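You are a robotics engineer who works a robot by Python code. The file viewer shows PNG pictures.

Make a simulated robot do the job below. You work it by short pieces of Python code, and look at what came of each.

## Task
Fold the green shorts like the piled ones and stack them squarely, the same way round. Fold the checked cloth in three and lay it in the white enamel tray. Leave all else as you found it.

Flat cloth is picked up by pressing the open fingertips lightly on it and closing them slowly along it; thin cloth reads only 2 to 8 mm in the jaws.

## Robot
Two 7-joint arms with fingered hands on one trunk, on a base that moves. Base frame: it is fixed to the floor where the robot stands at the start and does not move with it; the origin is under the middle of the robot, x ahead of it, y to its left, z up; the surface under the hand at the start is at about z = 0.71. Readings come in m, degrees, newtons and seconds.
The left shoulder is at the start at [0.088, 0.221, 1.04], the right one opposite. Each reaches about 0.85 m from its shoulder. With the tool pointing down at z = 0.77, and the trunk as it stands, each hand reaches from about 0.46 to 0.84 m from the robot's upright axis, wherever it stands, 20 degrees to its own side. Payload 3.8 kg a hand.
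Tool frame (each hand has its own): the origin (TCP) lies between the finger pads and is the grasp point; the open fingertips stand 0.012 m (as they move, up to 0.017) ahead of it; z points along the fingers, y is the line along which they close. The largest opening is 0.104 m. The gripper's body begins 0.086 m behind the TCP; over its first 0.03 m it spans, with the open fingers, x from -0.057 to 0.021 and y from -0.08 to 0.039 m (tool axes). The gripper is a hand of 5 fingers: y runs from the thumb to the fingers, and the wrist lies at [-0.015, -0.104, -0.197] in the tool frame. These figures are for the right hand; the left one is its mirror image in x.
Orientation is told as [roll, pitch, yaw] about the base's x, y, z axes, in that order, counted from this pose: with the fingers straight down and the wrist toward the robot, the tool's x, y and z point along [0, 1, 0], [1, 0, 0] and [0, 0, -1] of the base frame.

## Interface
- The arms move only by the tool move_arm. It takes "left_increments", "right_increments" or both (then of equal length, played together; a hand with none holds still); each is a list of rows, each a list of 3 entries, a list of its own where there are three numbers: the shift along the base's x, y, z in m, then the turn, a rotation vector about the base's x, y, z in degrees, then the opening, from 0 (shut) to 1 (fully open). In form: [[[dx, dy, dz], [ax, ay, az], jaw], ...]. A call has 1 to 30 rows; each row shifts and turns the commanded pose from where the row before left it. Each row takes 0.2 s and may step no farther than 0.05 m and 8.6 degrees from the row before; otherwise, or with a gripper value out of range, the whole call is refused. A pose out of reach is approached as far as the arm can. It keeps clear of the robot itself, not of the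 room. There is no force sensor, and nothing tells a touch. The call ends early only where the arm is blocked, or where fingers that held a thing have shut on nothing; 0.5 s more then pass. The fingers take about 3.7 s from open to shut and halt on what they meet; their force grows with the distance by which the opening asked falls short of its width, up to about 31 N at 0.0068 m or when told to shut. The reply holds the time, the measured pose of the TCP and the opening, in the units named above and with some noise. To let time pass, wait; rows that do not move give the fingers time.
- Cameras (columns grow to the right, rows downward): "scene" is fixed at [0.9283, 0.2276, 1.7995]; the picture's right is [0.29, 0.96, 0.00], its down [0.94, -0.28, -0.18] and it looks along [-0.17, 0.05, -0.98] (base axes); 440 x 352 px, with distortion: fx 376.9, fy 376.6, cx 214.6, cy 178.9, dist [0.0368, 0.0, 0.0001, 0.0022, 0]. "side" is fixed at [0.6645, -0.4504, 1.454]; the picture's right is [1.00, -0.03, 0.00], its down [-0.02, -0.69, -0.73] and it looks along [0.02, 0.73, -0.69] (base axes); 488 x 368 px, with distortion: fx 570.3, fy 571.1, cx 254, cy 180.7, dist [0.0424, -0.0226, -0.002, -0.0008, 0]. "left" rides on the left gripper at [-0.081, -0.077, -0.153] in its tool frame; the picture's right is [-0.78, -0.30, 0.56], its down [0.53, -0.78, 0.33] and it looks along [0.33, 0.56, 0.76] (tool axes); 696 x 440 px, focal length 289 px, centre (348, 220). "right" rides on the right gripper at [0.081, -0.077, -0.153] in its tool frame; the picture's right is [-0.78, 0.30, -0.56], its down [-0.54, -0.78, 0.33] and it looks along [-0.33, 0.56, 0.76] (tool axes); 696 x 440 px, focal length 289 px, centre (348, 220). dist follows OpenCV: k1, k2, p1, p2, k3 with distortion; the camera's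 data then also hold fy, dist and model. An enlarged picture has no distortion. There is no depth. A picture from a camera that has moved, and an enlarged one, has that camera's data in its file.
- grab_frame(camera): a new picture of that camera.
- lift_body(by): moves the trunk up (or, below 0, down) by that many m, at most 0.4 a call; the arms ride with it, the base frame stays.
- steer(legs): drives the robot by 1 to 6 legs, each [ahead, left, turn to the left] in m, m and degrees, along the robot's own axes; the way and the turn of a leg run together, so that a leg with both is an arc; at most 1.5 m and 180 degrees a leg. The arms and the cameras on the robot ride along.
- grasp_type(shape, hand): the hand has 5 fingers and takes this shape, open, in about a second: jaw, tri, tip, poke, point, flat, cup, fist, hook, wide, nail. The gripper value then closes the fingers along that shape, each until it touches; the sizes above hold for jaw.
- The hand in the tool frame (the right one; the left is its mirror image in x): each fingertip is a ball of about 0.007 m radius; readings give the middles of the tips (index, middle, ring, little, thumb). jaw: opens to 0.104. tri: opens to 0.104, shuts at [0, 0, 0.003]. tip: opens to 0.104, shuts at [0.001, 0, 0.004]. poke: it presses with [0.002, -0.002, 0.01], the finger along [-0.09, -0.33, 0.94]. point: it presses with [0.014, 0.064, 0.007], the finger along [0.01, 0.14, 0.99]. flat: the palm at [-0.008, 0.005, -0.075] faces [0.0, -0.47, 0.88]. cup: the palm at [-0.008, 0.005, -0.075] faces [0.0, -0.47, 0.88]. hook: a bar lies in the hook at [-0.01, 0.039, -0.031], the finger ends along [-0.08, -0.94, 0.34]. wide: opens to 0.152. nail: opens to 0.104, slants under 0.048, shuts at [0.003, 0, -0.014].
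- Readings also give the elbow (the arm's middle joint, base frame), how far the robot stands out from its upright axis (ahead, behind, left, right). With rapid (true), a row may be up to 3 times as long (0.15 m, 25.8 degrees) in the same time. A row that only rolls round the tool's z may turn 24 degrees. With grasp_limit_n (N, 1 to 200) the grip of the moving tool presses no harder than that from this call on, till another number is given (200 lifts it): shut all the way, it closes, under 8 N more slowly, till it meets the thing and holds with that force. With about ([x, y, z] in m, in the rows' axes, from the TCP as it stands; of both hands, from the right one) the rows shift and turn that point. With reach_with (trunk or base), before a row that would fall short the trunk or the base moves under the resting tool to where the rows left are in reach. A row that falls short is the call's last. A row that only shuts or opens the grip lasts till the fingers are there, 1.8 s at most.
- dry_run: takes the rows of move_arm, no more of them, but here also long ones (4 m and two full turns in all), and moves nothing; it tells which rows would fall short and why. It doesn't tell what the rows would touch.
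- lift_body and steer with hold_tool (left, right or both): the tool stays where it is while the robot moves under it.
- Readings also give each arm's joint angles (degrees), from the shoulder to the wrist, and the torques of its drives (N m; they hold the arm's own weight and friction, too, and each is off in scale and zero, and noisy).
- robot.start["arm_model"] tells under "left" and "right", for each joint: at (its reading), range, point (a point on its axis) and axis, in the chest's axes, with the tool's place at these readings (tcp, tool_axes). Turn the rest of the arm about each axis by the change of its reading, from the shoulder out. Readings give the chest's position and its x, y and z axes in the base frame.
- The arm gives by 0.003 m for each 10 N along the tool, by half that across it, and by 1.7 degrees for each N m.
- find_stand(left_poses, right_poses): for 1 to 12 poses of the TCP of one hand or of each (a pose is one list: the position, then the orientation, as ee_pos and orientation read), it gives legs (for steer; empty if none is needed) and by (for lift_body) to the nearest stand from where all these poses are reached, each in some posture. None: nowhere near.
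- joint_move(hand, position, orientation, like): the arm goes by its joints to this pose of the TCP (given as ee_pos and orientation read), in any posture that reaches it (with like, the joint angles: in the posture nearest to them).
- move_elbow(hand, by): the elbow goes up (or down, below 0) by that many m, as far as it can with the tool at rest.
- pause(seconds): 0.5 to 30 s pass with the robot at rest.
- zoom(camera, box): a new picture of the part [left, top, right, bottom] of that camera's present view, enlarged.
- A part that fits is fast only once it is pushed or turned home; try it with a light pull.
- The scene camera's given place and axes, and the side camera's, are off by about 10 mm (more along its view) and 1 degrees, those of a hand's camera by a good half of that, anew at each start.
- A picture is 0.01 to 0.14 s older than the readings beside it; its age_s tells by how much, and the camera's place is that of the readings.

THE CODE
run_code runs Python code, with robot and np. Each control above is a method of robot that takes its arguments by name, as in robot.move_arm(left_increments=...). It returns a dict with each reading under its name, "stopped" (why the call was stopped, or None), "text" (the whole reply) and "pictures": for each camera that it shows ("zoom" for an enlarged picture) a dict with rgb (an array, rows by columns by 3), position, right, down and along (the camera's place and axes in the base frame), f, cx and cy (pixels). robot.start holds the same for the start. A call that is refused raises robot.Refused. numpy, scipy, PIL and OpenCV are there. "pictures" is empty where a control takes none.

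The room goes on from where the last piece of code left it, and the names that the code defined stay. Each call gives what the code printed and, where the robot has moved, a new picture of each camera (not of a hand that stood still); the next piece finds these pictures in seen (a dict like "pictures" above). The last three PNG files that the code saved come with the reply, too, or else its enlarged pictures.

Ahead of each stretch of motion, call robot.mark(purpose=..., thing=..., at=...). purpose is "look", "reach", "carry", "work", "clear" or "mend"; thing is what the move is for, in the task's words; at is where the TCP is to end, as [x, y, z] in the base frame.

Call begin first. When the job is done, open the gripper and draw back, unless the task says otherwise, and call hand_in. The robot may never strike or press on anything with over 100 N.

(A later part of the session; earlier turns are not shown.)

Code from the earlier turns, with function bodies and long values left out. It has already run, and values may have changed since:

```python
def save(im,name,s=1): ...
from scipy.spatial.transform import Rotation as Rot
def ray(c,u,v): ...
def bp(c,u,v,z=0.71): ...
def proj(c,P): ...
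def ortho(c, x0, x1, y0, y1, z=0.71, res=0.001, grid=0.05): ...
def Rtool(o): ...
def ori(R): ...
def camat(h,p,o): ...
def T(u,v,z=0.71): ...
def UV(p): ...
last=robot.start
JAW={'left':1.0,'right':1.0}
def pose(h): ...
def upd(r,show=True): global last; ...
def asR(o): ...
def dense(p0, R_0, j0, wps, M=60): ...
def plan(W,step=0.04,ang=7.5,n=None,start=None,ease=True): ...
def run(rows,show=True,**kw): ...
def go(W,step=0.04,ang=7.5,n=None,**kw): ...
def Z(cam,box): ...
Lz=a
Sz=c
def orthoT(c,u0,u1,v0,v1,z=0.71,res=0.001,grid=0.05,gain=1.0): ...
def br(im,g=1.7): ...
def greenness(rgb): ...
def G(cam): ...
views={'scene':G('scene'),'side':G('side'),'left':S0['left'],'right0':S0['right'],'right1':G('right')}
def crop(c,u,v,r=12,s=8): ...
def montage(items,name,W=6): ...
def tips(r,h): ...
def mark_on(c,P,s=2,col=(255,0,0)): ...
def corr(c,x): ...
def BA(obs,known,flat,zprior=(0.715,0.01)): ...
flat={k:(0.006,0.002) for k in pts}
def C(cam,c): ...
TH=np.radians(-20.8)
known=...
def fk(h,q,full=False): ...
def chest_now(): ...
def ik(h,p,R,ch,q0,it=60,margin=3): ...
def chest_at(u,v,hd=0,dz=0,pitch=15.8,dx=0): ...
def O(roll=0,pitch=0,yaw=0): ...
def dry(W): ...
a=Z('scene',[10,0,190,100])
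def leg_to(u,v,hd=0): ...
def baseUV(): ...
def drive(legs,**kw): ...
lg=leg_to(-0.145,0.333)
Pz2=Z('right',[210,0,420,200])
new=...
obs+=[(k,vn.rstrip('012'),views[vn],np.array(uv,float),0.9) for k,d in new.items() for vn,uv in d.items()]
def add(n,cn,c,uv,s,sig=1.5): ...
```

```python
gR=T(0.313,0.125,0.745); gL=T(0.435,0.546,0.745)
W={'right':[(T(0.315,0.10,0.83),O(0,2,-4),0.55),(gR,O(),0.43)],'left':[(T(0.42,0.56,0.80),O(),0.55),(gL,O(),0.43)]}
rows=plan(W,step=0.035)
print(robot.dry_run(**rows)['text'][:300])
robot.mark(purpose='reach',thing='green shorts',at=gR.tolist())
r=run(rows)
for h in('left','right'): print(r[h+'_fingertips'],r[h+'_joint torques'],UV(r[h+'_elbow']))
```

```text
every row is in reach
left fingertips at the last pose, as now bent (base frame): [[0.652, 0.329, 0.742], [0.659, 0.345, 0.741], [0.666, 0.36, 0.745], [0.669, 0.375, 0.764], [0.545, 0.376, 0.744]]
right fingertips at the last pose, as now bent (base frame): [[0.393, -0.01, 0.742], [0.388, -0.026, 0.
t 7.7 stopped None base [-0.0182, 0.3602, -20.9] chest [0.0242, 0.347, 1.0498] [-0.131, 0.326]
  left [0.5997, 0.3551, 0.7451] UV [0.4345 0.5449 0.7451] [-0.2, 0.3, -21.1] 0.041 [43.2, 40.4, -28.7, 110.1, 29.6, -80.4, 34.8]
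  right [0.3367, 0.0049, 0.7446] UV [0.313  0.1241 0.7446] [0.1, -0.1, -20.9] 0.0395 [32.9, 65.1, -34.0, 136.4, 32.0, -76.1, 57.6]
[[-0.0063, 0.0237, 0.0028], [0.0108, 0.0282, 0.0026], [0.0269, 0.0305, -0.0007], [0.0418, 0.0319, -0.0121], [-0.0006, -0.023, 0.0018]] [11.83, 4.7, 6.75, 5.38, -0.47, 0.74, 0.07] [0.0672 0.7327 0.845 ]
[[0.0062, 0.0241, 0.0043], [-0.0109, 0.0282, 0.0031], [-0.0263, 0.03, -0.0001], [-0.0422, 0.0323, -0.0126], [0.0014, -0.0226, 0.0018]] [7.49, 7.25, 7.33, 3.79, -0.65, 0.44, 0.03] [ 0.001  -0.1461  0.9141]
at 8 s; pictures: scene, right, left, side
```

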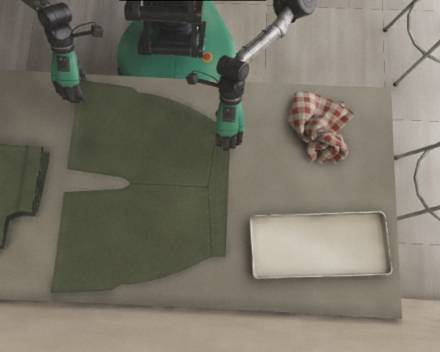

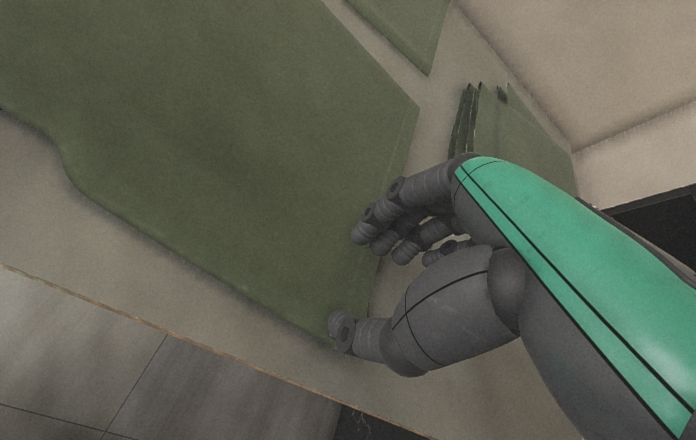

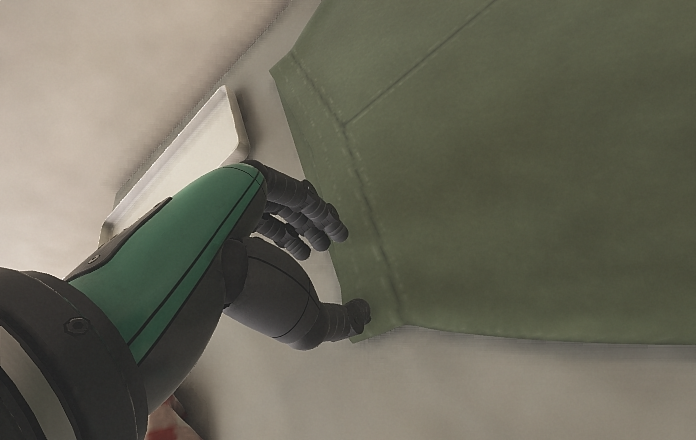

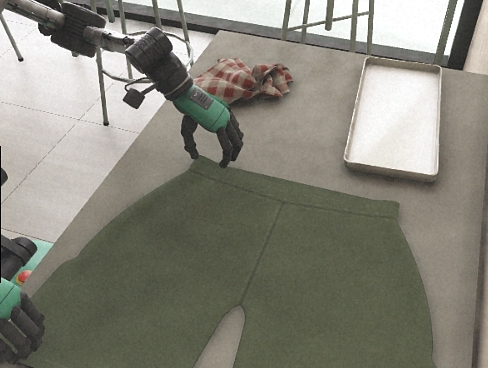

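```python
ims=[]
for h in('right','left'):
    c=C(h,Z(h,[230,170,470,400])); P=tips(last,h); P2=P.copy(); P2[:,2]=0.716
    im=mark_on(c,P2,1.0); ims.append(im[:,100:600])
    print(h,[UV(p)[:2] for p in P])
save(np.clip(np.hstack(ims)*1.5,0,255).astype(np.uint8),'a.png',1.3)
```

```text
right [array([0.3371, 0.1303]), array([0.3412, 0.1132]), array([0.343 , 0.0978]), array([0.3452, 0.0819]), array([0.2904, 0.1256])]
left [array([0.4582, 0.5385]), array([0.4628, 0.5556]), array([0.4652, 0.5717]), array([0.4667, 0.5866]), array([0.4115, 0.5444])]
at 8 s; pictures: a.png
```

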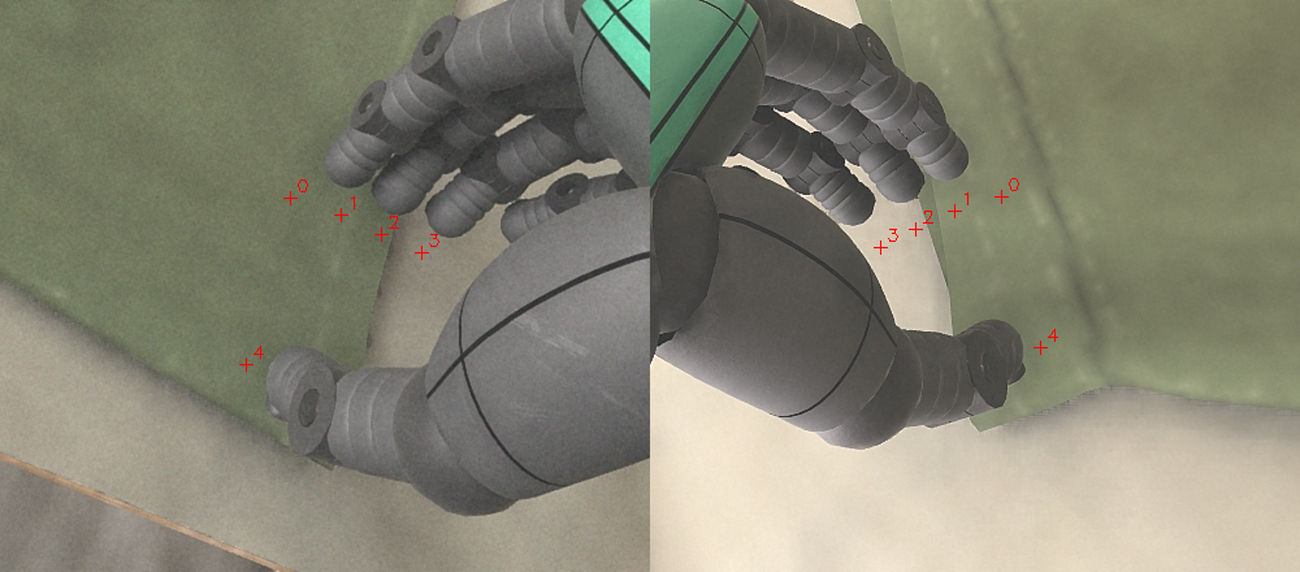

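```python
def force(h,r0,r1):
    cp,cR=np.array(r1['chest position']),np.array(r1['chest axes']).T
    pp,RR,P,A=fk(h,r1[h+'_joint angles'],True); J=np.cross(A,pp-P)@cR.T
    dt=np.array(r1[h+'_joint torques'])-np.array(r0[h+'_joint torques'])
    w=np.array([1,1,1,1,4,4,4.])
    F=np.linalg.lstsq(J*w[:,None],-dt*w,rcond=None)[0]; return F,dt
def inc(W,n=1,**kw):
    rows={h+'_increments':[[(np.array(d)/n).tolist(),[0,0,0],float(JAW[h]+(j-JAW[h])*(i+1)/n)] for i in range(n)] for h,(d,j) in W.items()}
    return run(rows,**kw)
r0=last
robot.mark(purpose='reach',thing='green shorts',at=T(0.309,0.125,0.723).tolist())
r=go({'right':[(T(0.309,0.125,0.723),O(),0.43)],'left':[(T(0.432,0.544,0.723),O(),0.43)]},n=3)
for h in('left','right'): print(h,r[h+'_fingertips'],force(h,r0,r))
```

```text
t 8.8 stopped None base [-0.0182, 0.3602, -20.9] chest [0.024, 0.3472, 1.0499] [-0.131, 0.326]
  left [0.5975, 0.3552, 0.7231] UV [0.4324 0.5442 0.7231] [0.4, -0.2, -20.6] 0.044 [40.9, 40.2, -29.8, 109.5, 26.6, -77.7, 36.0]
  right [0.334, 0.0063, 0.7253] UV [0.31   0.1245 0.7253] [0.1, -0.5, -20.9] 0.0455 [30.3, 65.0, -35.3, 135.6, 28.3, -73.5, 58.7]
left [[-0.0065, 0.029, 0.0039], [0.0096, 0.0285, 0.004], [0.0269, 0.0305, -0.0007], [0.0418, 0.0319, -0.0121], [-0.0003, -0.0304, 0.0028]] (array([0.4499, 0.2926, 0.7421]), array([-0.23, -1.06, -0.31, -0.34,  0.11, -0.13, -0.08]))
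right [[0.0052, 0.0299, 0.0041], [-0.0112, 0.0298, 0.0027], [-0.0263, 0.03, -0.0001], [-0.0422, 0.0323, -0.0126], [-0.0001, -0.0299, 0.0033]] (array([-0.1973, -1.0024,  6.0392]), array([-2.58, -0.4 , -2.3 , -0.63,  0.56, -0.23, -0.01]))
at 9 s; pictures: scene, right, left, side
```

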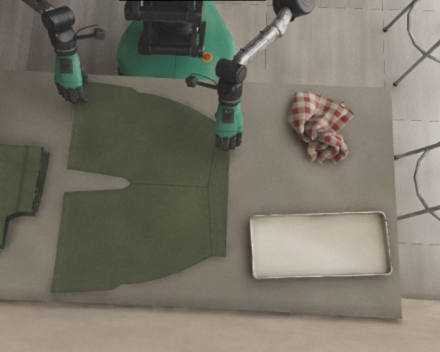

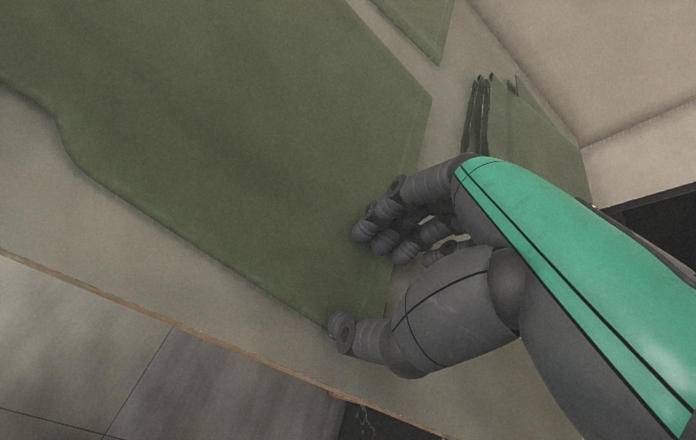

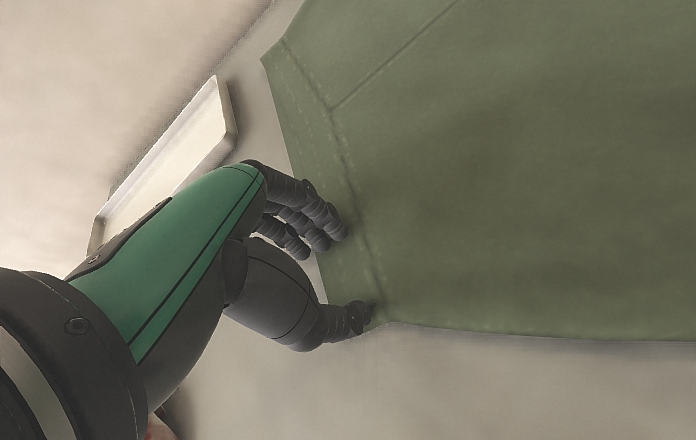

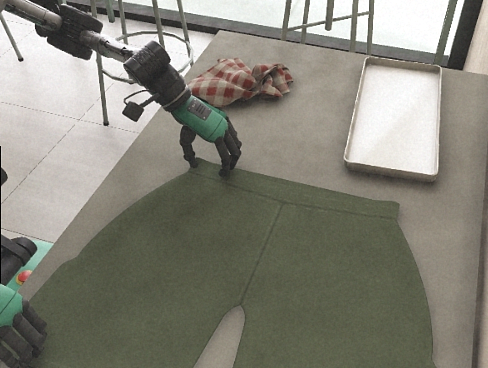

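```python
robot.mark(purpose='work',thing='green shorts',at=T(0.309,0.125,0.723).tolist())
js=np.linspace(0.43,0,10)
rows={'left_increments':[[[0,0,-0.0022 if i==0 else 0],[0,0,0],float(j)] for i,j in enumerate(js)]+[[[0,0,0],[0,0,0],0]],
      'right_increments':[[[0,0,0],[0,0,0],float(j)] for j in js]+[[[0,0,0],[0,0,0],0]]}
r=run(rows)
for h in('left','right'): print(h,r[h+'_fingertips'],force(h,r0,r))
def hz(name='a.png',box=[210,150,490,410],hs=('right','left'),g=1.5):
    ims=[Z(h,box)['rgb'][:,90:610] for h in hs]
    save(np.clip(np.hstack(ims)*g,0,255).astype(np.uint8),name,1.3)
hz()
```

```text
t 13.2 stopped None base [-0.0182, 0.3602, -20.9] chest [0.0238, 0.3473, 1.0498] [-0.131, 0.326]
  left [0.5976, 0.3553, 0.7219] UV [0.4325 0.5444 0.7219] [0.4, -0.3, -20.6] 0.0 [40.7, 40.1, -29.8, 109.4, 26.5, -77.4, 36.0]
  right [0.3337, 0.007, 0.7261] UV [0.3095 0.125  0.7261] [0.1, -0.3, -20.8] 0.0055 [30.5, 64.9, -35.3, 135.6, 28.7, -73.8, 58.4]
left [[-0.0069, 0.0056, 0.0051], [0.0114, 0.001, 0.0034], [0.0269, -0.0001, 0.0], [0.0414, 0.0024, -0.012], [0.0002, 0.0004, 0.0034]] (array([0.8549, 0.2493, 3.1388]), array([-1.67, -0.84, -0.92, -1.06,  0.35, -0.36, -0.15]))
right [[0.0035, 0.0145, 0.0037], [-0.0122, 0.0099, 0.0025], [-0.0283, 0.0062, 0.0011], [-0.0421, 0.0072, -0.0123], [0.0013, 0.0011, -0.0007]] (array([ 1.9001, -0.7327,  7.0373]), array([-2.65,  0.02, -3.33, -1.32,  0.91, -0.68, -0.06]))
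at 13 s; pictures: scene, right, left, side, a.png
```

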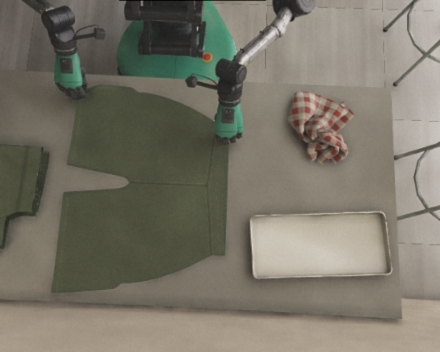

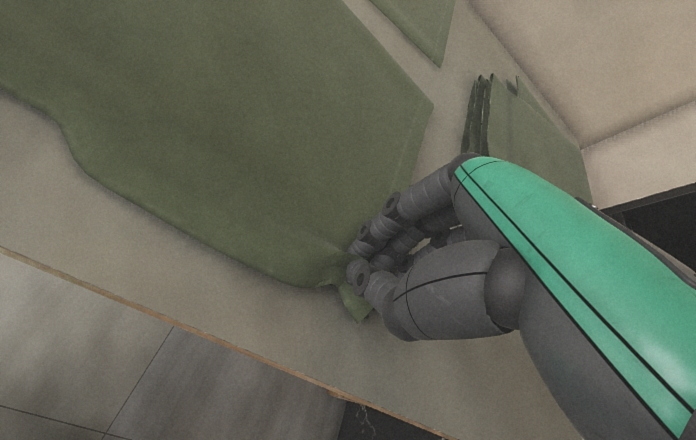

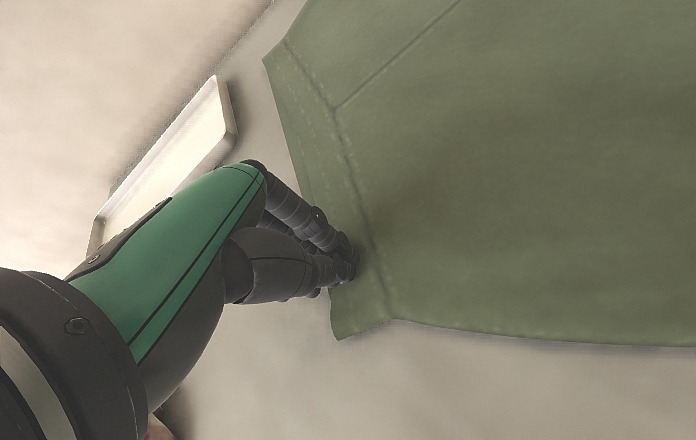

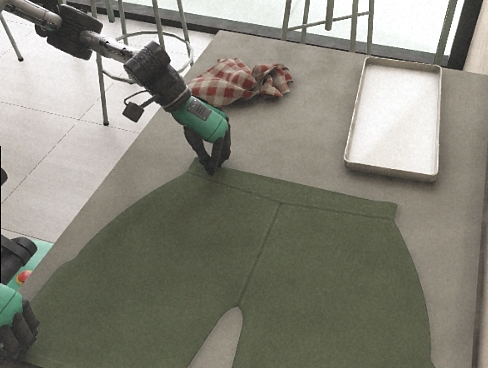

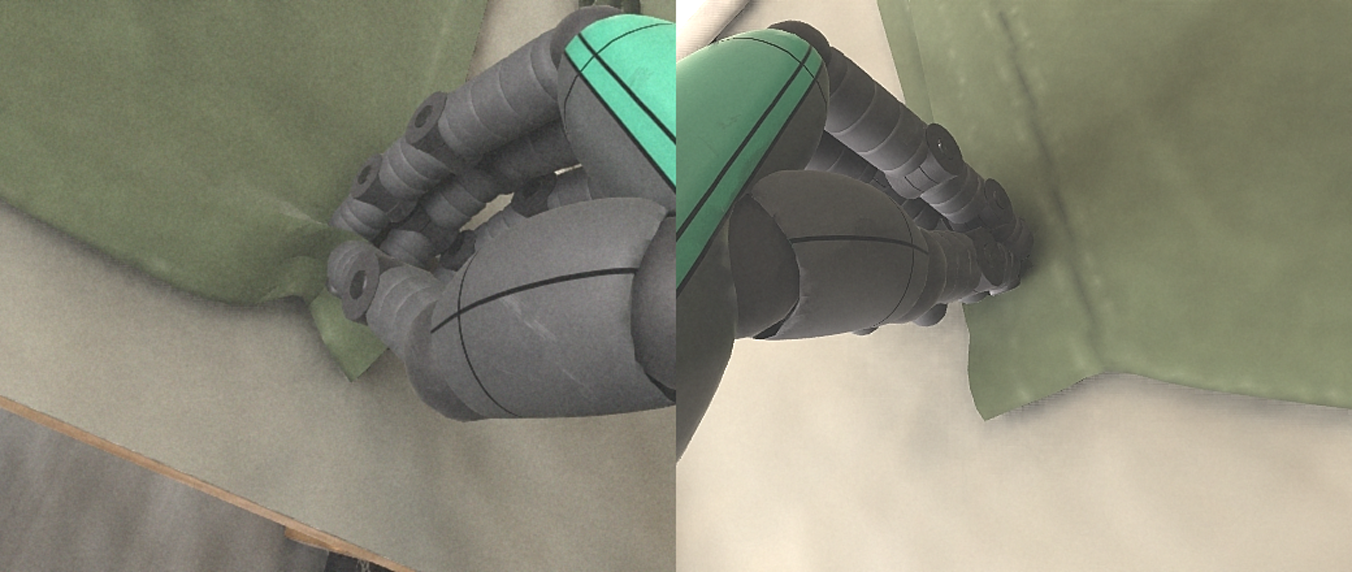

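```python
c=C('left',G('left'))
print(UV(bp(c,337,340,0.719)),UV(bp(c,393,320,0.718)), UV(bp(c,263,59,0.718)))
def top(u0=0.22,u1=0.98,v0=0.0,v1=0.65,z=0.717,res=0.0009,name='a.png',gain=1.4,grid=0.05):
    c=C('scene',G('scene')); uv=proj(c,[T(u,v,z) for u in(u0,u1) for v in(v0,v1)])
    box=[max(0,uv[:,0].min()-4),max(0,uv[:,1].min()-4),min(440,uv[:,0].max()+4),min(352,uv[:,1].max()+4)]
    zz=C('scene',Z('scene',[int(b) for b in box]))
    save(orthoT(zz,u0,u1,v0,v1,z=z,res=res,gain=gain,grid=grid),name); return zz
_=top()
```

```text
[0.396  0.5643 0.719 ] [0.3921 0.525  0.718 ] [0.7698 0.5648 0.718 ]
at 13 s; pictures: a.png
```

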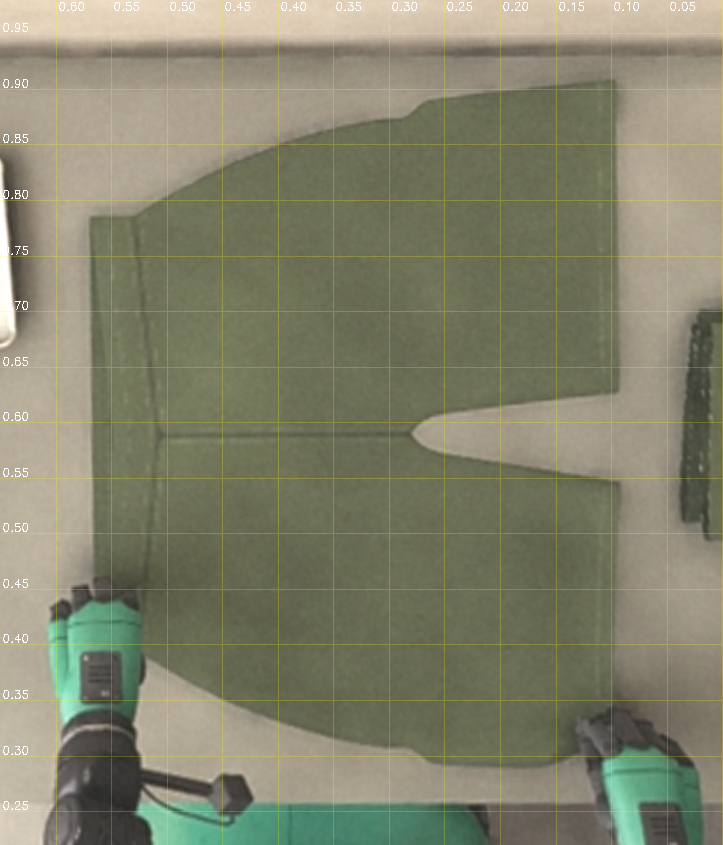

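```python
CMD={'left':(T(0.432,0.544,0.7208),O()),'right':(T(0.309,0.125,0.723),O())}
def sync(hs=('left','right')):
    for h in hs: CMD[h]=(np.array(last[h+'_ee_pos']),Rtool(last[h+'_orientation']))
def pose(h): return CMD[h]
def run(rows,show=True,**kw):
    N=len(next(iter(rows.values())))
    for i in range(0,N,30):
        part={k:v[i:i+30] for k,v in rows.items()}
        r=robot.move_arm(**part,**kw); upd(r,show and (i+30>=N or r['stopped']))
        for k,v in part.items():
            h=k.split('_')[0]; JAW[h]=v[-1][2]; p,R=CMD[h]
            for d,a,j in v: p=p+np.array(d); R=Rot.from_rotvec(a,degrees=True).as_matrix()@R
            CMD[h]=(p,R)
        if r['stopped']: print(r['text'][:700]); sync([k.split('_')[0] for k in part]); break
    return r
def cat(*rs):
    out={}
    for r_ in rs:
        for k,v in r_.items(): out.setdefault(k,[]).extend(v)
    return out
robot.mark(purpose='mend',thing='green shorts',at=T(0.430,0.539,0.7185).tolist())
Lp=[(T(0.431,0.542,0.735),O(0,-1,0),0.2),(T(0.430,0.539,0.734),O(0,-2,0),0.45)]
rows=cat(plan({'left':Lp},n=6,ease=False))
rows['left_increments'][0][2]=0.1
rows['left_increments']+= [[[0,0,0],[0,0,0],0.45]]+[[[0,0,-0.0155/3],[0,0,0],0.45]]*3
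r=run(rows)
print(r['left_fingertips'],force('left',r0,r))
```

```text
t 15.7 stopped None base [-0.0182, 0.3602, -20.9] chest [0.0232, 0.3473, 1.0498] [-0.131, 0.326]
  left [0.5935, 0.3512, 0.7214] UV [0.4301 0.5391 0.7214] [0.4, -2.0, -20.6] 0.0478 [39.3, 40.1, -29.9, 110.9, 24.3, -76.3, 37.3]
  right [0.3334, 0.0069, 0.7262] UV [0.3092 0.1248 0.7262] [0.1, -0.3, -20.8] 0.0055 [30.5, 64.9, -35.3, 135.6, 28.7, -73.8, 58.4]
[[-0.0063, 0.0318, 0.0039], [0.0104, 0.0295, 0.0043], [0.0278, 0.0311, 0.0003], [0.0431, 0.0334, -0.0116], [0.0012, -0.0317, 0.0022]] (array([0.0486, 0.8722, 4.7577]), array([-1.79, -1.19, -1.61, -1.65,  0.37, -0.38, -0.11]))
at 16 s; pictures: scene, left, side
```

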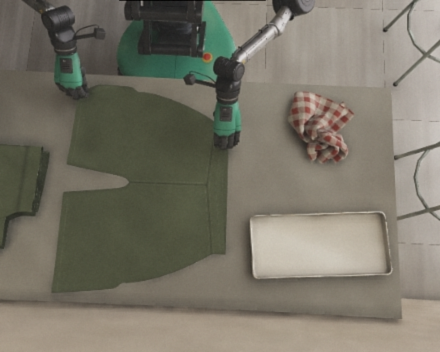

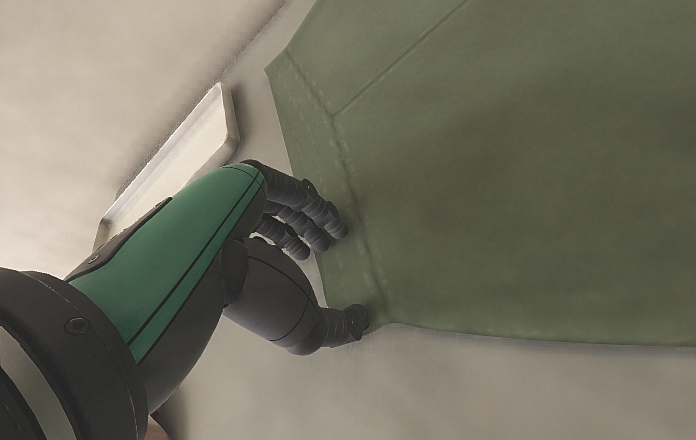

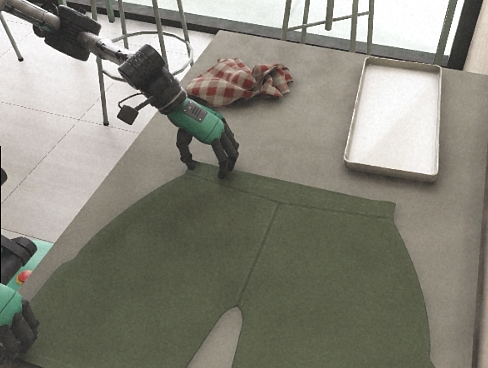

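```python
js=np.linspace(0.45,0,10)[1:]
rows={'left_increments':[[[0,0,-0.0015 if i==0 else 0],[0,0,0],float(j)] for i,j in enumerate(js)]+[[[0,0,0],[0,0,0],0]]}
r=run(rows)
print(r['left_fingertips'],force('left',r0,r)); hz()
```

```text
t 18.4 stopped None base [-0.0182, 0.3602, -20.9] chest [0.0231, 0.3471, 1.0497] [-0.131, 0.326]
  left [0.5934, 0.3496, 0.7208] UV [0.4306 0.5375 0.7208] [0.3, -2.6, -20.7] 0.0057 [39.0, 40.1, -29.9, 111.1, 23.8, -75.6, 37.5]
  right [0.3332, 0.0069, 0.7262] UV [0.309  0.1248 0.7262] [0.1, -0.3, -20.8] 0.0055 [30.5, 64.9, -35.3, 135.6, 28.7, -73.8, 58.5]
[[-0.0092, 0.0115, 0.0039], [0.0117, 0.0112, 0.0038], [0.028, 0.0051, 0.0009], [0.0423, 0.0067, -0.0123], [0.0014, -0.0024, -0.0011]] (array([ 1.5374, -2.9458,  6.0651]), array([-3.64,  0.32, -1.81, -2.49,  0.2 , -1.3 , -0.32]))
at 19 s; pictures: scene, left, side, a.png
```

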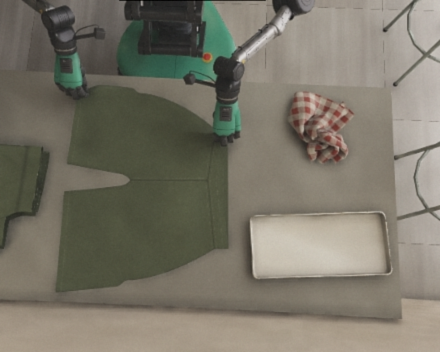

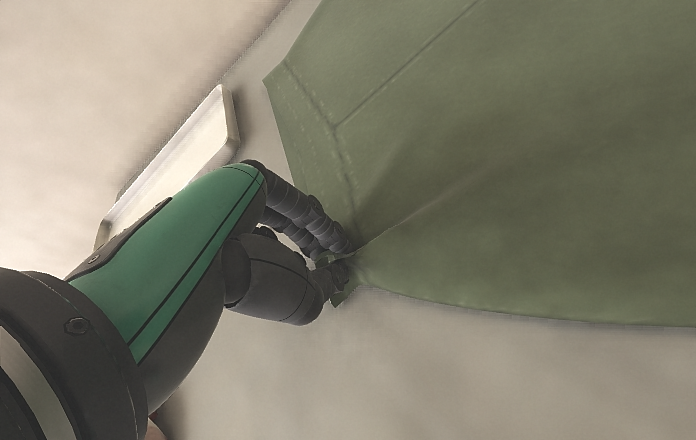

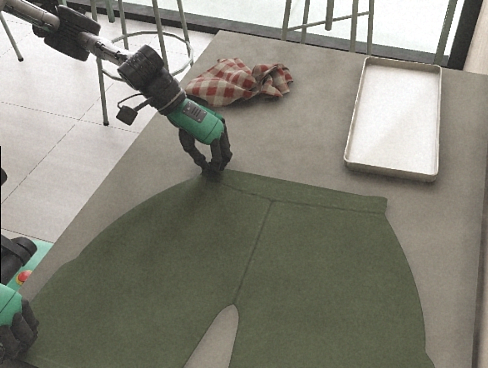

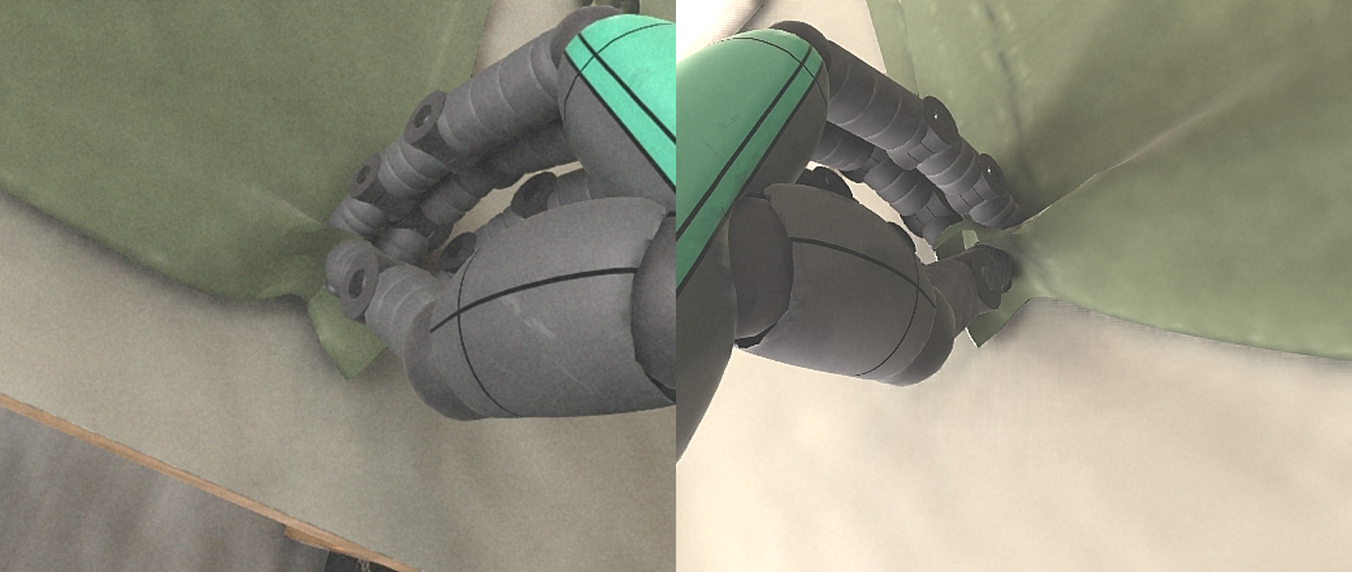

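```python
_=top(res=0.0008)
```

```text
at 19 s; pictures: a.png
```

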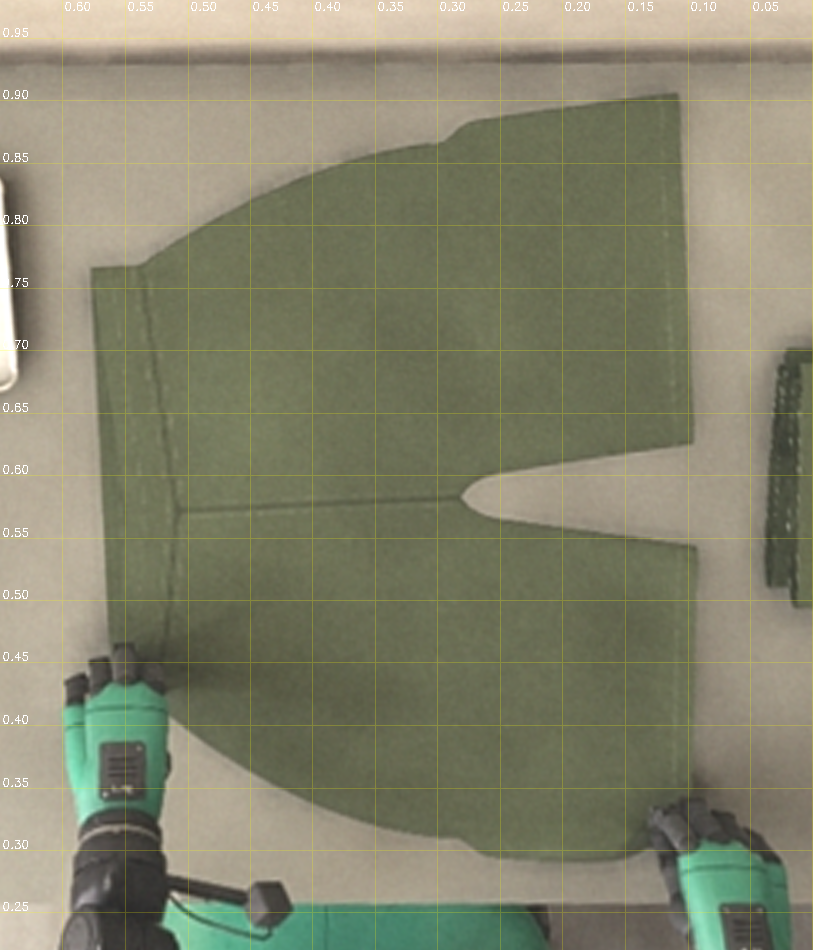

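```python
def arc(a0,a1,n,uc,Rr,H,v0,v1,z0,ofun):
    out=[]
    for a in np.linspace(a0,a1,n+1)[1:]:
        f=a/180; ar=np.radians(a)
        out.append((T(uc-Rr*np.cos(ar),v0+(v1-v0)*(1-np.cos(ar))/2,z0+H*np.sin(ar)),ofun(f),0))
    return out
WR=arc(0,74,5,0.586,0.277,0.243,0.125,0.138,0.724,lambda f:O(0,0,0))
WL=arc(0,58,5,0.57,0.140,0.135,0.539,0.549,0.722,lambda f:O(0,0,0))
print(UV(WR[-1][0]),UV(WL[-1][0]))
rows=plan({'right':WR,'left':WL},step=0.025)
print(robot.dry_run(**rows)['text'][:60])
robot.mark(purpose='work',thing='green shorts',at=WR[-1][0].tolist())
r=run(rows)
```

```text
[0.5096 0.1297 0.9576] [0.4958 0.5414 0.8365]
every row is in reach
left fingertips at the last pose, as n
t 22.4 stopped None base [-0.0182, 0.3602, -20.9] chest [0.024, 0.3471, 1.0503] [-0.131, 0.326]
  left [0.6567, 0.33, 0.8362] UV [0.4967 0.5417 0.8362] [0.2, -0.4, -20.6] 0.001 [61.2, 32.5, -29.1, 97.8, 32.0, -88.8, 28.7]
  right [0.5225, -0.0597, 0.9573] UV [0.5096 0.1297 0.9573] [0.0, 0.1, -20.8] 0.0047 [83.8, 33.6, -37.7, 89.7, 44.0, -96.5, 30.6]
at 23 s; pictures: scene, right, left, side
```

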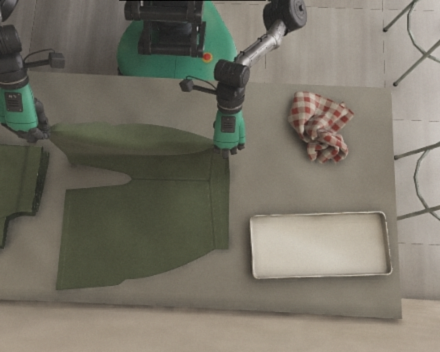

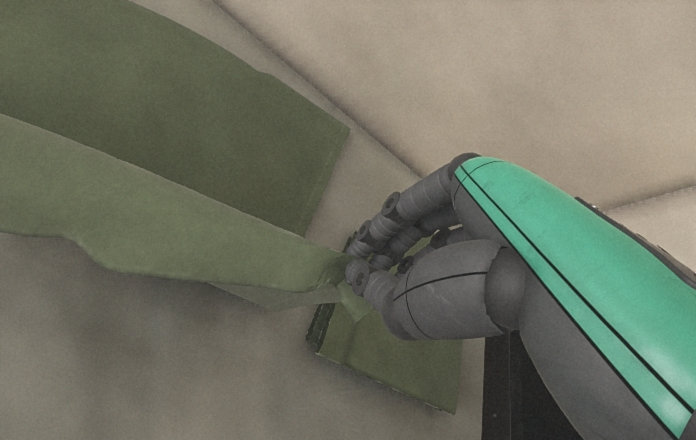

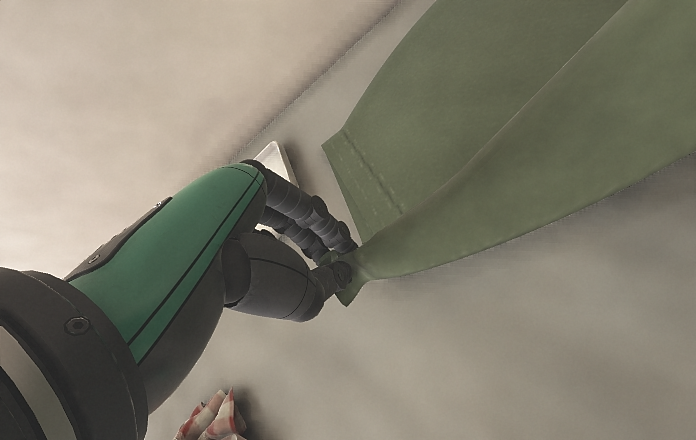

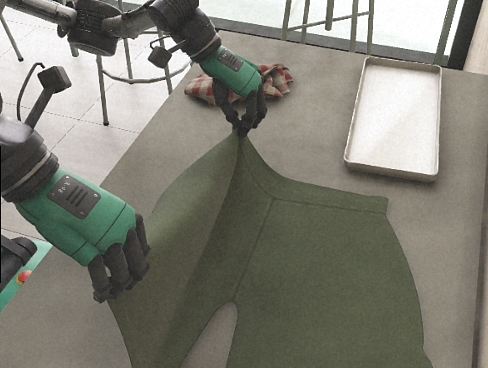

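```python
a2=Z('scene',[110,0,250,90]); save(br(a2),'a.png',2.5)
c0=C('scene',a)
for z in(0.45,0.5,0.55,0.6,0.65,0.7,0.75):
    print(z,bp(c0,400/2.5,292/2.5,z),bp(c0,190/2.5,403/2.5,z),bp(c0,645/2.5,277/2.5,z), UV(bp(C('scene',seen['scene']),171,47,z))-[-0.1449,0.3306,0])
```

```text
0.45 [ 0.0105 -0.0431  0.45  ] [ 0.0442 -0.1868  0.45  ] [0.048  0.1074 0.45  ] [0.145  0.0015 0.45  ]
0.5 [ 0.0441 -0.0331  0.5   ] [ 0.0765 -0.1715  0.5   ] [0.0802 0.1118 0.5   ] [0.1737 0.0091 0.5   ]
0.55 [ 0.0776 -0.0232  0.55  ] [ 0.1088 -0.1562  0.55  ] [0.1123 0.1162 0.55  ] [0.2025 0.0167 0.55  ]
0.6 [ 0.1111 -0.0132  0.6   ] [ 0.1411 -0.141   0.6   ] [0.1445 0.1206 0.6   ] [0.2312 0.0243 0.6   ]
0.65 [ 0.1447 -0.0033  0.65  ] [ 0.1734 -0.1257  0.65  ] [0.1766 0.125  0.65  ] [0.26   0.0318 0.65  ]
0.7 [0.1782 0.0067 0.7   ] [ 0.2057 -0.1105  0.7   ] [0.2088 0.1293 0.7   ] [0.2887 0.0394 0.7   ]
0.75 [0.2118 0.0166 0.75  ] [ 0.238  -0.0952  0.75  ] [0.2409 0.1337 0.75  ] [0.3175 0.047  0.75  ]
at 23 s; pictures: a.png
```

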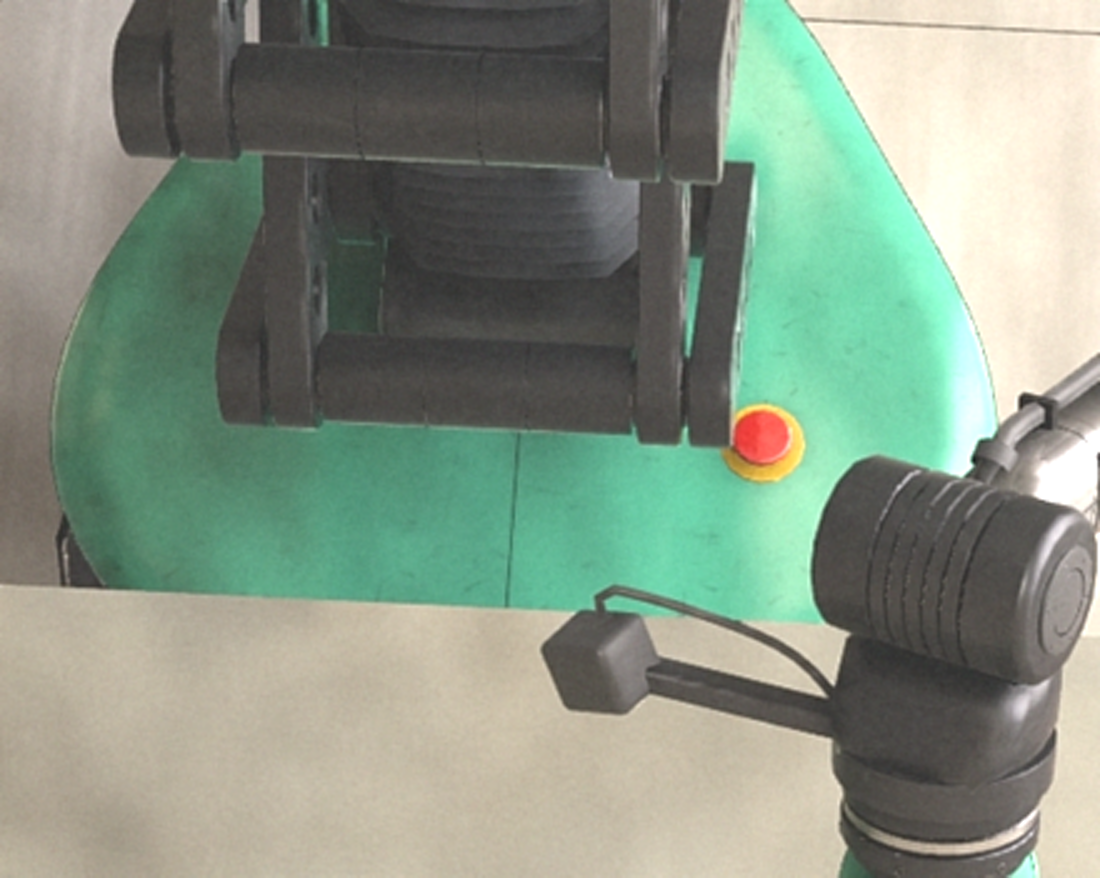

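```python
robot.mark(purpose='work',thing='green shorts',at=T(0.675,0.13,0.957).tolist())
r=drive([[0.165,0,0]]); sync()
```

```text
t 25.2 stopped None base [0.1337, 0.3054, -20.6] chest [0.1792, 0.288, 1.0502] [-0.131, 0.325]
  left [0.8117, 0.2708, 0.8358] UV [0.6626 0.5414 0.8358] [0.2, -0.4, -20.6] 0.001 [61.2, 32.5, -29.1, 97.8, 31.9, -88.9, 28.7]
  right [0.6776, -0.1188, 0.9566] UV [0.6756 0.1296 0.9566] [0.0, 0.1, -20.8] 0.0047 [83.7, 33.6, -37.7, 89.8, 44.0, -96.5, 30.6]
baseUV [0.0165 0.333  0.2   ]
at 25 s; pictures: scene, right, left, side
```

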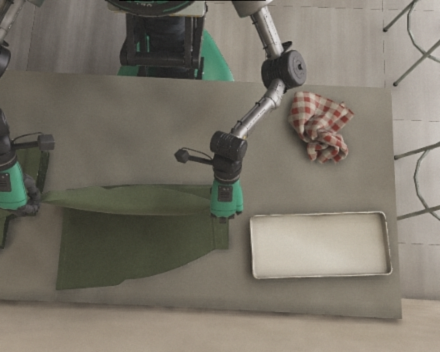

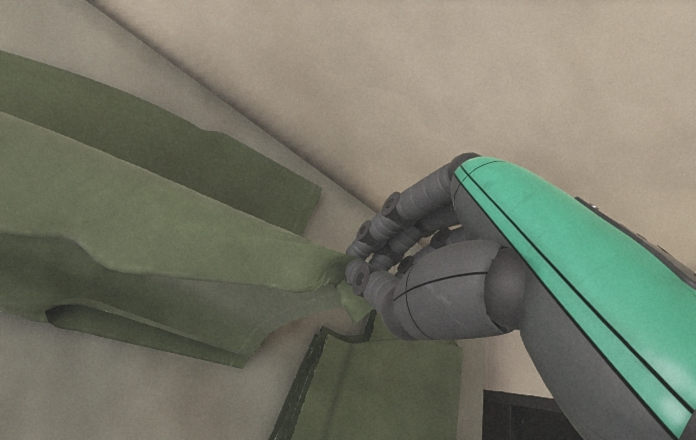

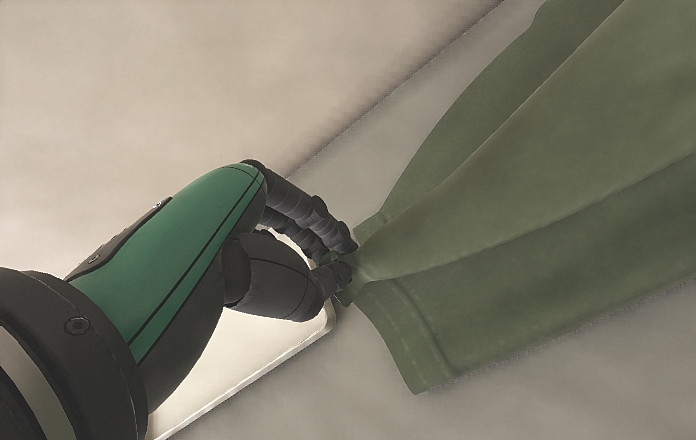

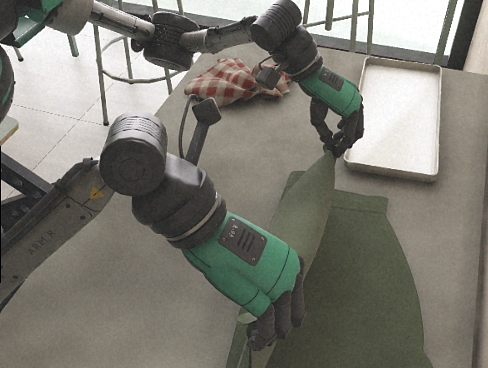

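```python
save(br(Z('side',[220,120,440,368]),1.3),'a.png',2.2)
save(br(Z('scene',[10,150,250,300]),1.6),'b.png',2.5)
```

```text
at 26 s; pictures: a.png, b.png
```

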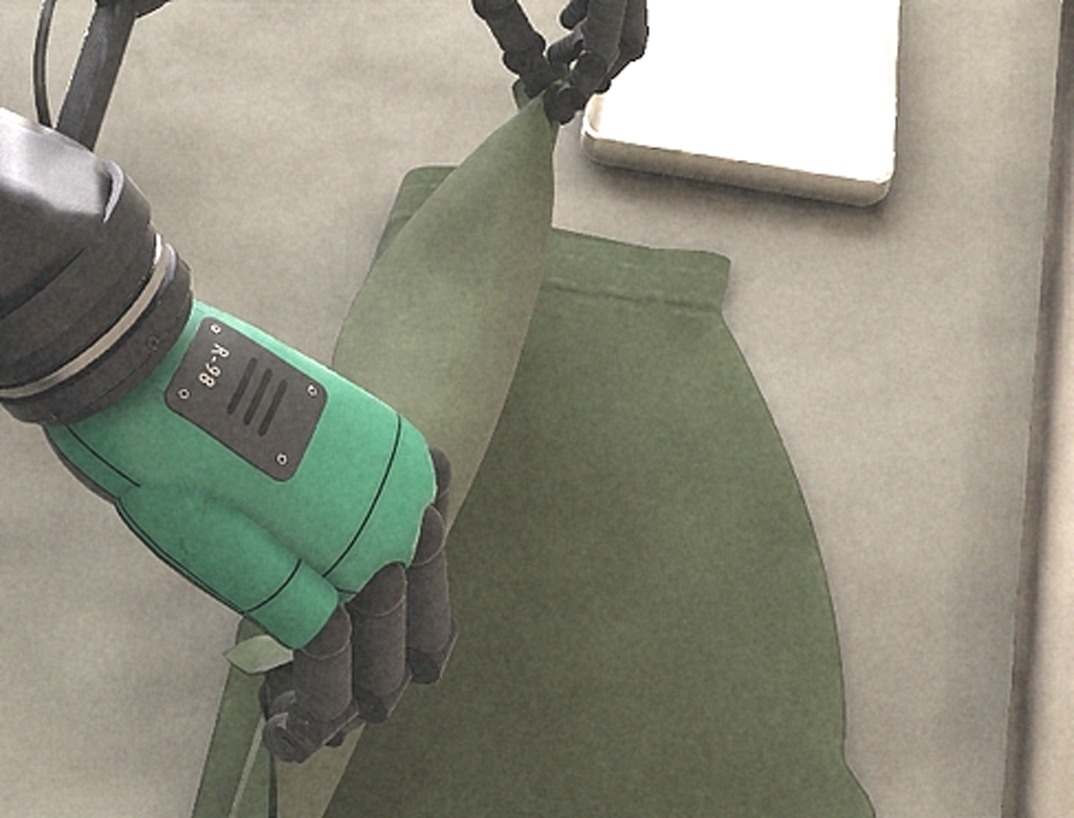

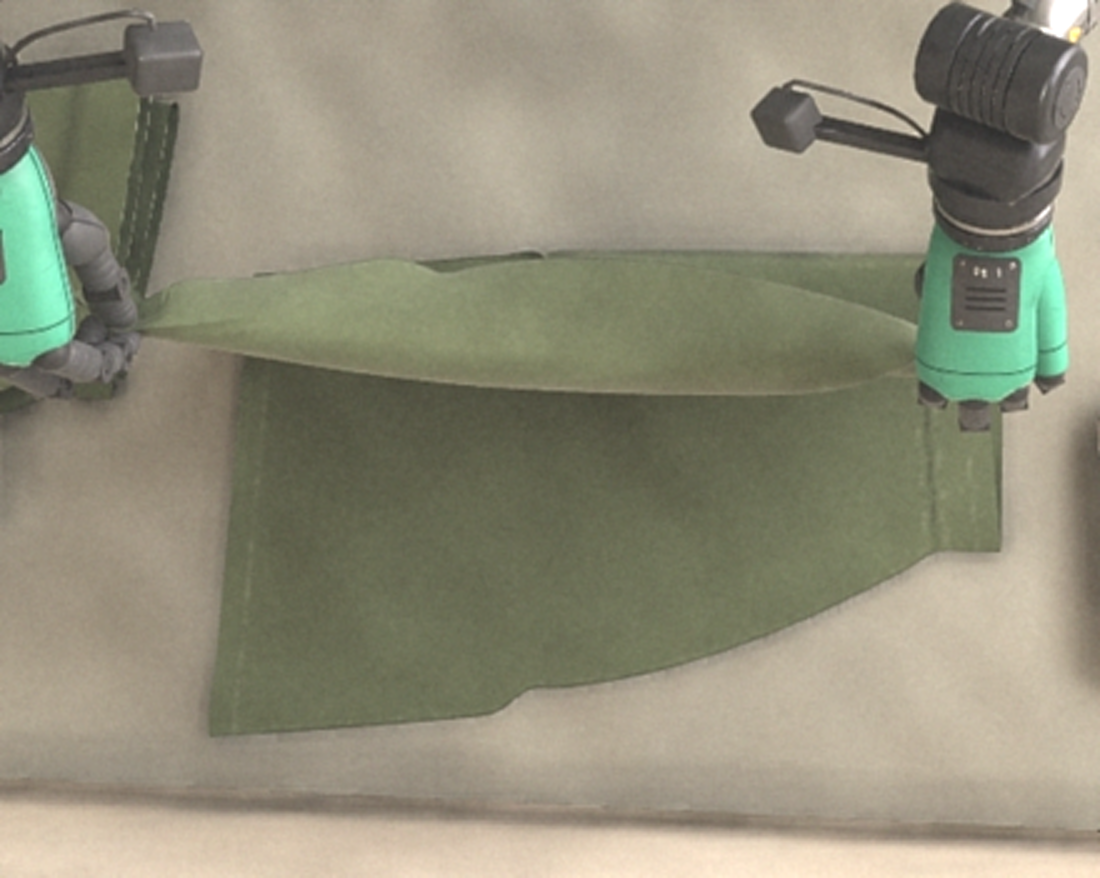

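```python
def lay(pr,pl,ur=0.856,ul=0.715):
    WR=[(T(0.745,0.132,0.915),O(0,pr*0.3,0),0),(T(0.805,0.135,0.85),O(0,pr*0.7,0),0),(T(ur-0.012,0.137,0.785),O(0,pr,0),0),(T(ur,0.137,0.738),O(0,pr,0),0)]
    WL=[(T(0.68,0.544,0.815),O(0,pl*0.3,0),0),(T(0.696,0.547,0.79),O(0,pl*0.6,0),0),(T(ul-0.006,0.549,0.762),O(0,pl*0.9,0),0),(T(ul,0.549,0.737),O(0,pl,0),0)]
    return plan({'right':WR,'left':WL},step=0.025)
for pr,pl in[(0,25),(-8,20),(-14,15),(-20,10)]:
    print(pr,pl,robot.dry_run(**lay(pr,pl))['text'].split('left fingertips')[0])
```

```text
0 25 right hand would fall short: row 10, 11, 12 (row 10: the arm is stretched; short by 0.016 m and 0.0 degrees; the last pose is in reach with the trunk moved by -0.1 m; with reach_with the robot looks for a place from which the rows are in reach)

-8 20 right hand would fall short: row 12, 13 (row 12: the arm is stretched; short by 0.012 m and 0.0 degrees; the last pose is in reach with the trunk moved by -0.1 m; with reach_with the robot looks for a place from which the rows are in reach)

-14 15 every row is in reach

-20 10 every row is in reach
at 26 s; pictures: scene, side
```

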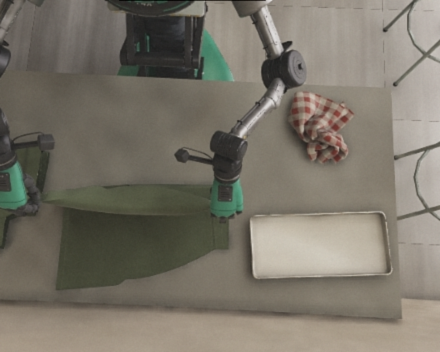

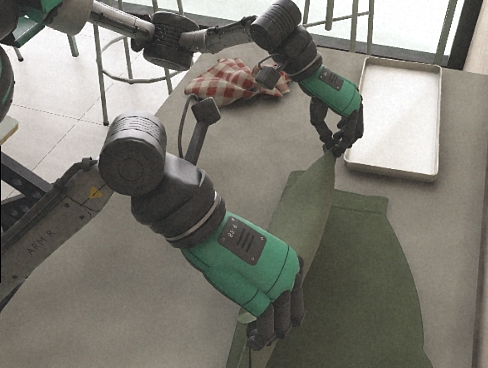

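```python
robot.mark(purpose='work',thing='green shorts',at=T(0.856,0.137,0.738).tolist())
r=upd(robot.lift_body(by=-0.05)); sync(); print(r['chest axes'],r['stands out'])
def lay(pr,pl,ur=0.856,ul=0.715):
    WR=[(T(0.745,0.132,0.885),O(0,pr*0.3,0),0),(T(0.805,0.135,0.838),O(0,pr*0.7,0),0),(T(ur-0.012,0.137,0.782),O(0,pr,0),0),(T(ur,0.137,0.74),O(0,pr,0),0)]
    WL=[(T(0.68,0.544,0.785),O(0,pl*0.35,0),0),(T(0.696,0.547,0.775),O(0,pl*0.7,0),0),(T(ul-0.006,0.549,0.757),O(0,pl*0.95,0),0),(T(ul,0.549,0.738),O(0,pl,0),0)]
    return plan({'right':WR,'left':WL},step=0.025)
for pr,pl in[(0,35),(-4,30),(-8,25)]:
    print(pr,pl,robot.dry_run(**lay(pr,pl))['text'].split('left fingertips')[0])
```

```text
t 27.1 stopped None base [0.1335, 0.3054, -20.6] chest [0.201, 0.2798, 0.9911] [-0.081, 0.375]
  left [0.8106, 0.271, 0.7885] UV [0.6615 0.5412 0.7885] [0.0, -0.4, -20.5] 0.001 [61.0, 27.0, -19.9, 103.9, 26.2, -96.2, 24.2]
  right [0.6768, -0.1175, 0.9095] UV [0.6744 0.1305 0.9095] [0.1, 0.0, -20.9] 0.0047 [82.2, 26.3, -24.3, 95.2, 34.1, -106.3, 25.3]
[[0.873, -0.3323, -0.3571], [0.3557, 0.9346, 0.0], [0.3338, -0.127, 0.9341]] [0.71, 0.38, 0.42, 0.42]
0 35 right hand would fall short: row 11 (row 11: the arm is stretched; short by 0.005 m and 0.0 degrees; the last pose is in reach with the trunk moved by -0.05 m; with reach_with the robot looks for a place from which the rows are in reach)

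-4 30 every row is in reach

-8 25 every row is in reach
at 28 s; pictures: scene, right, left, side
```

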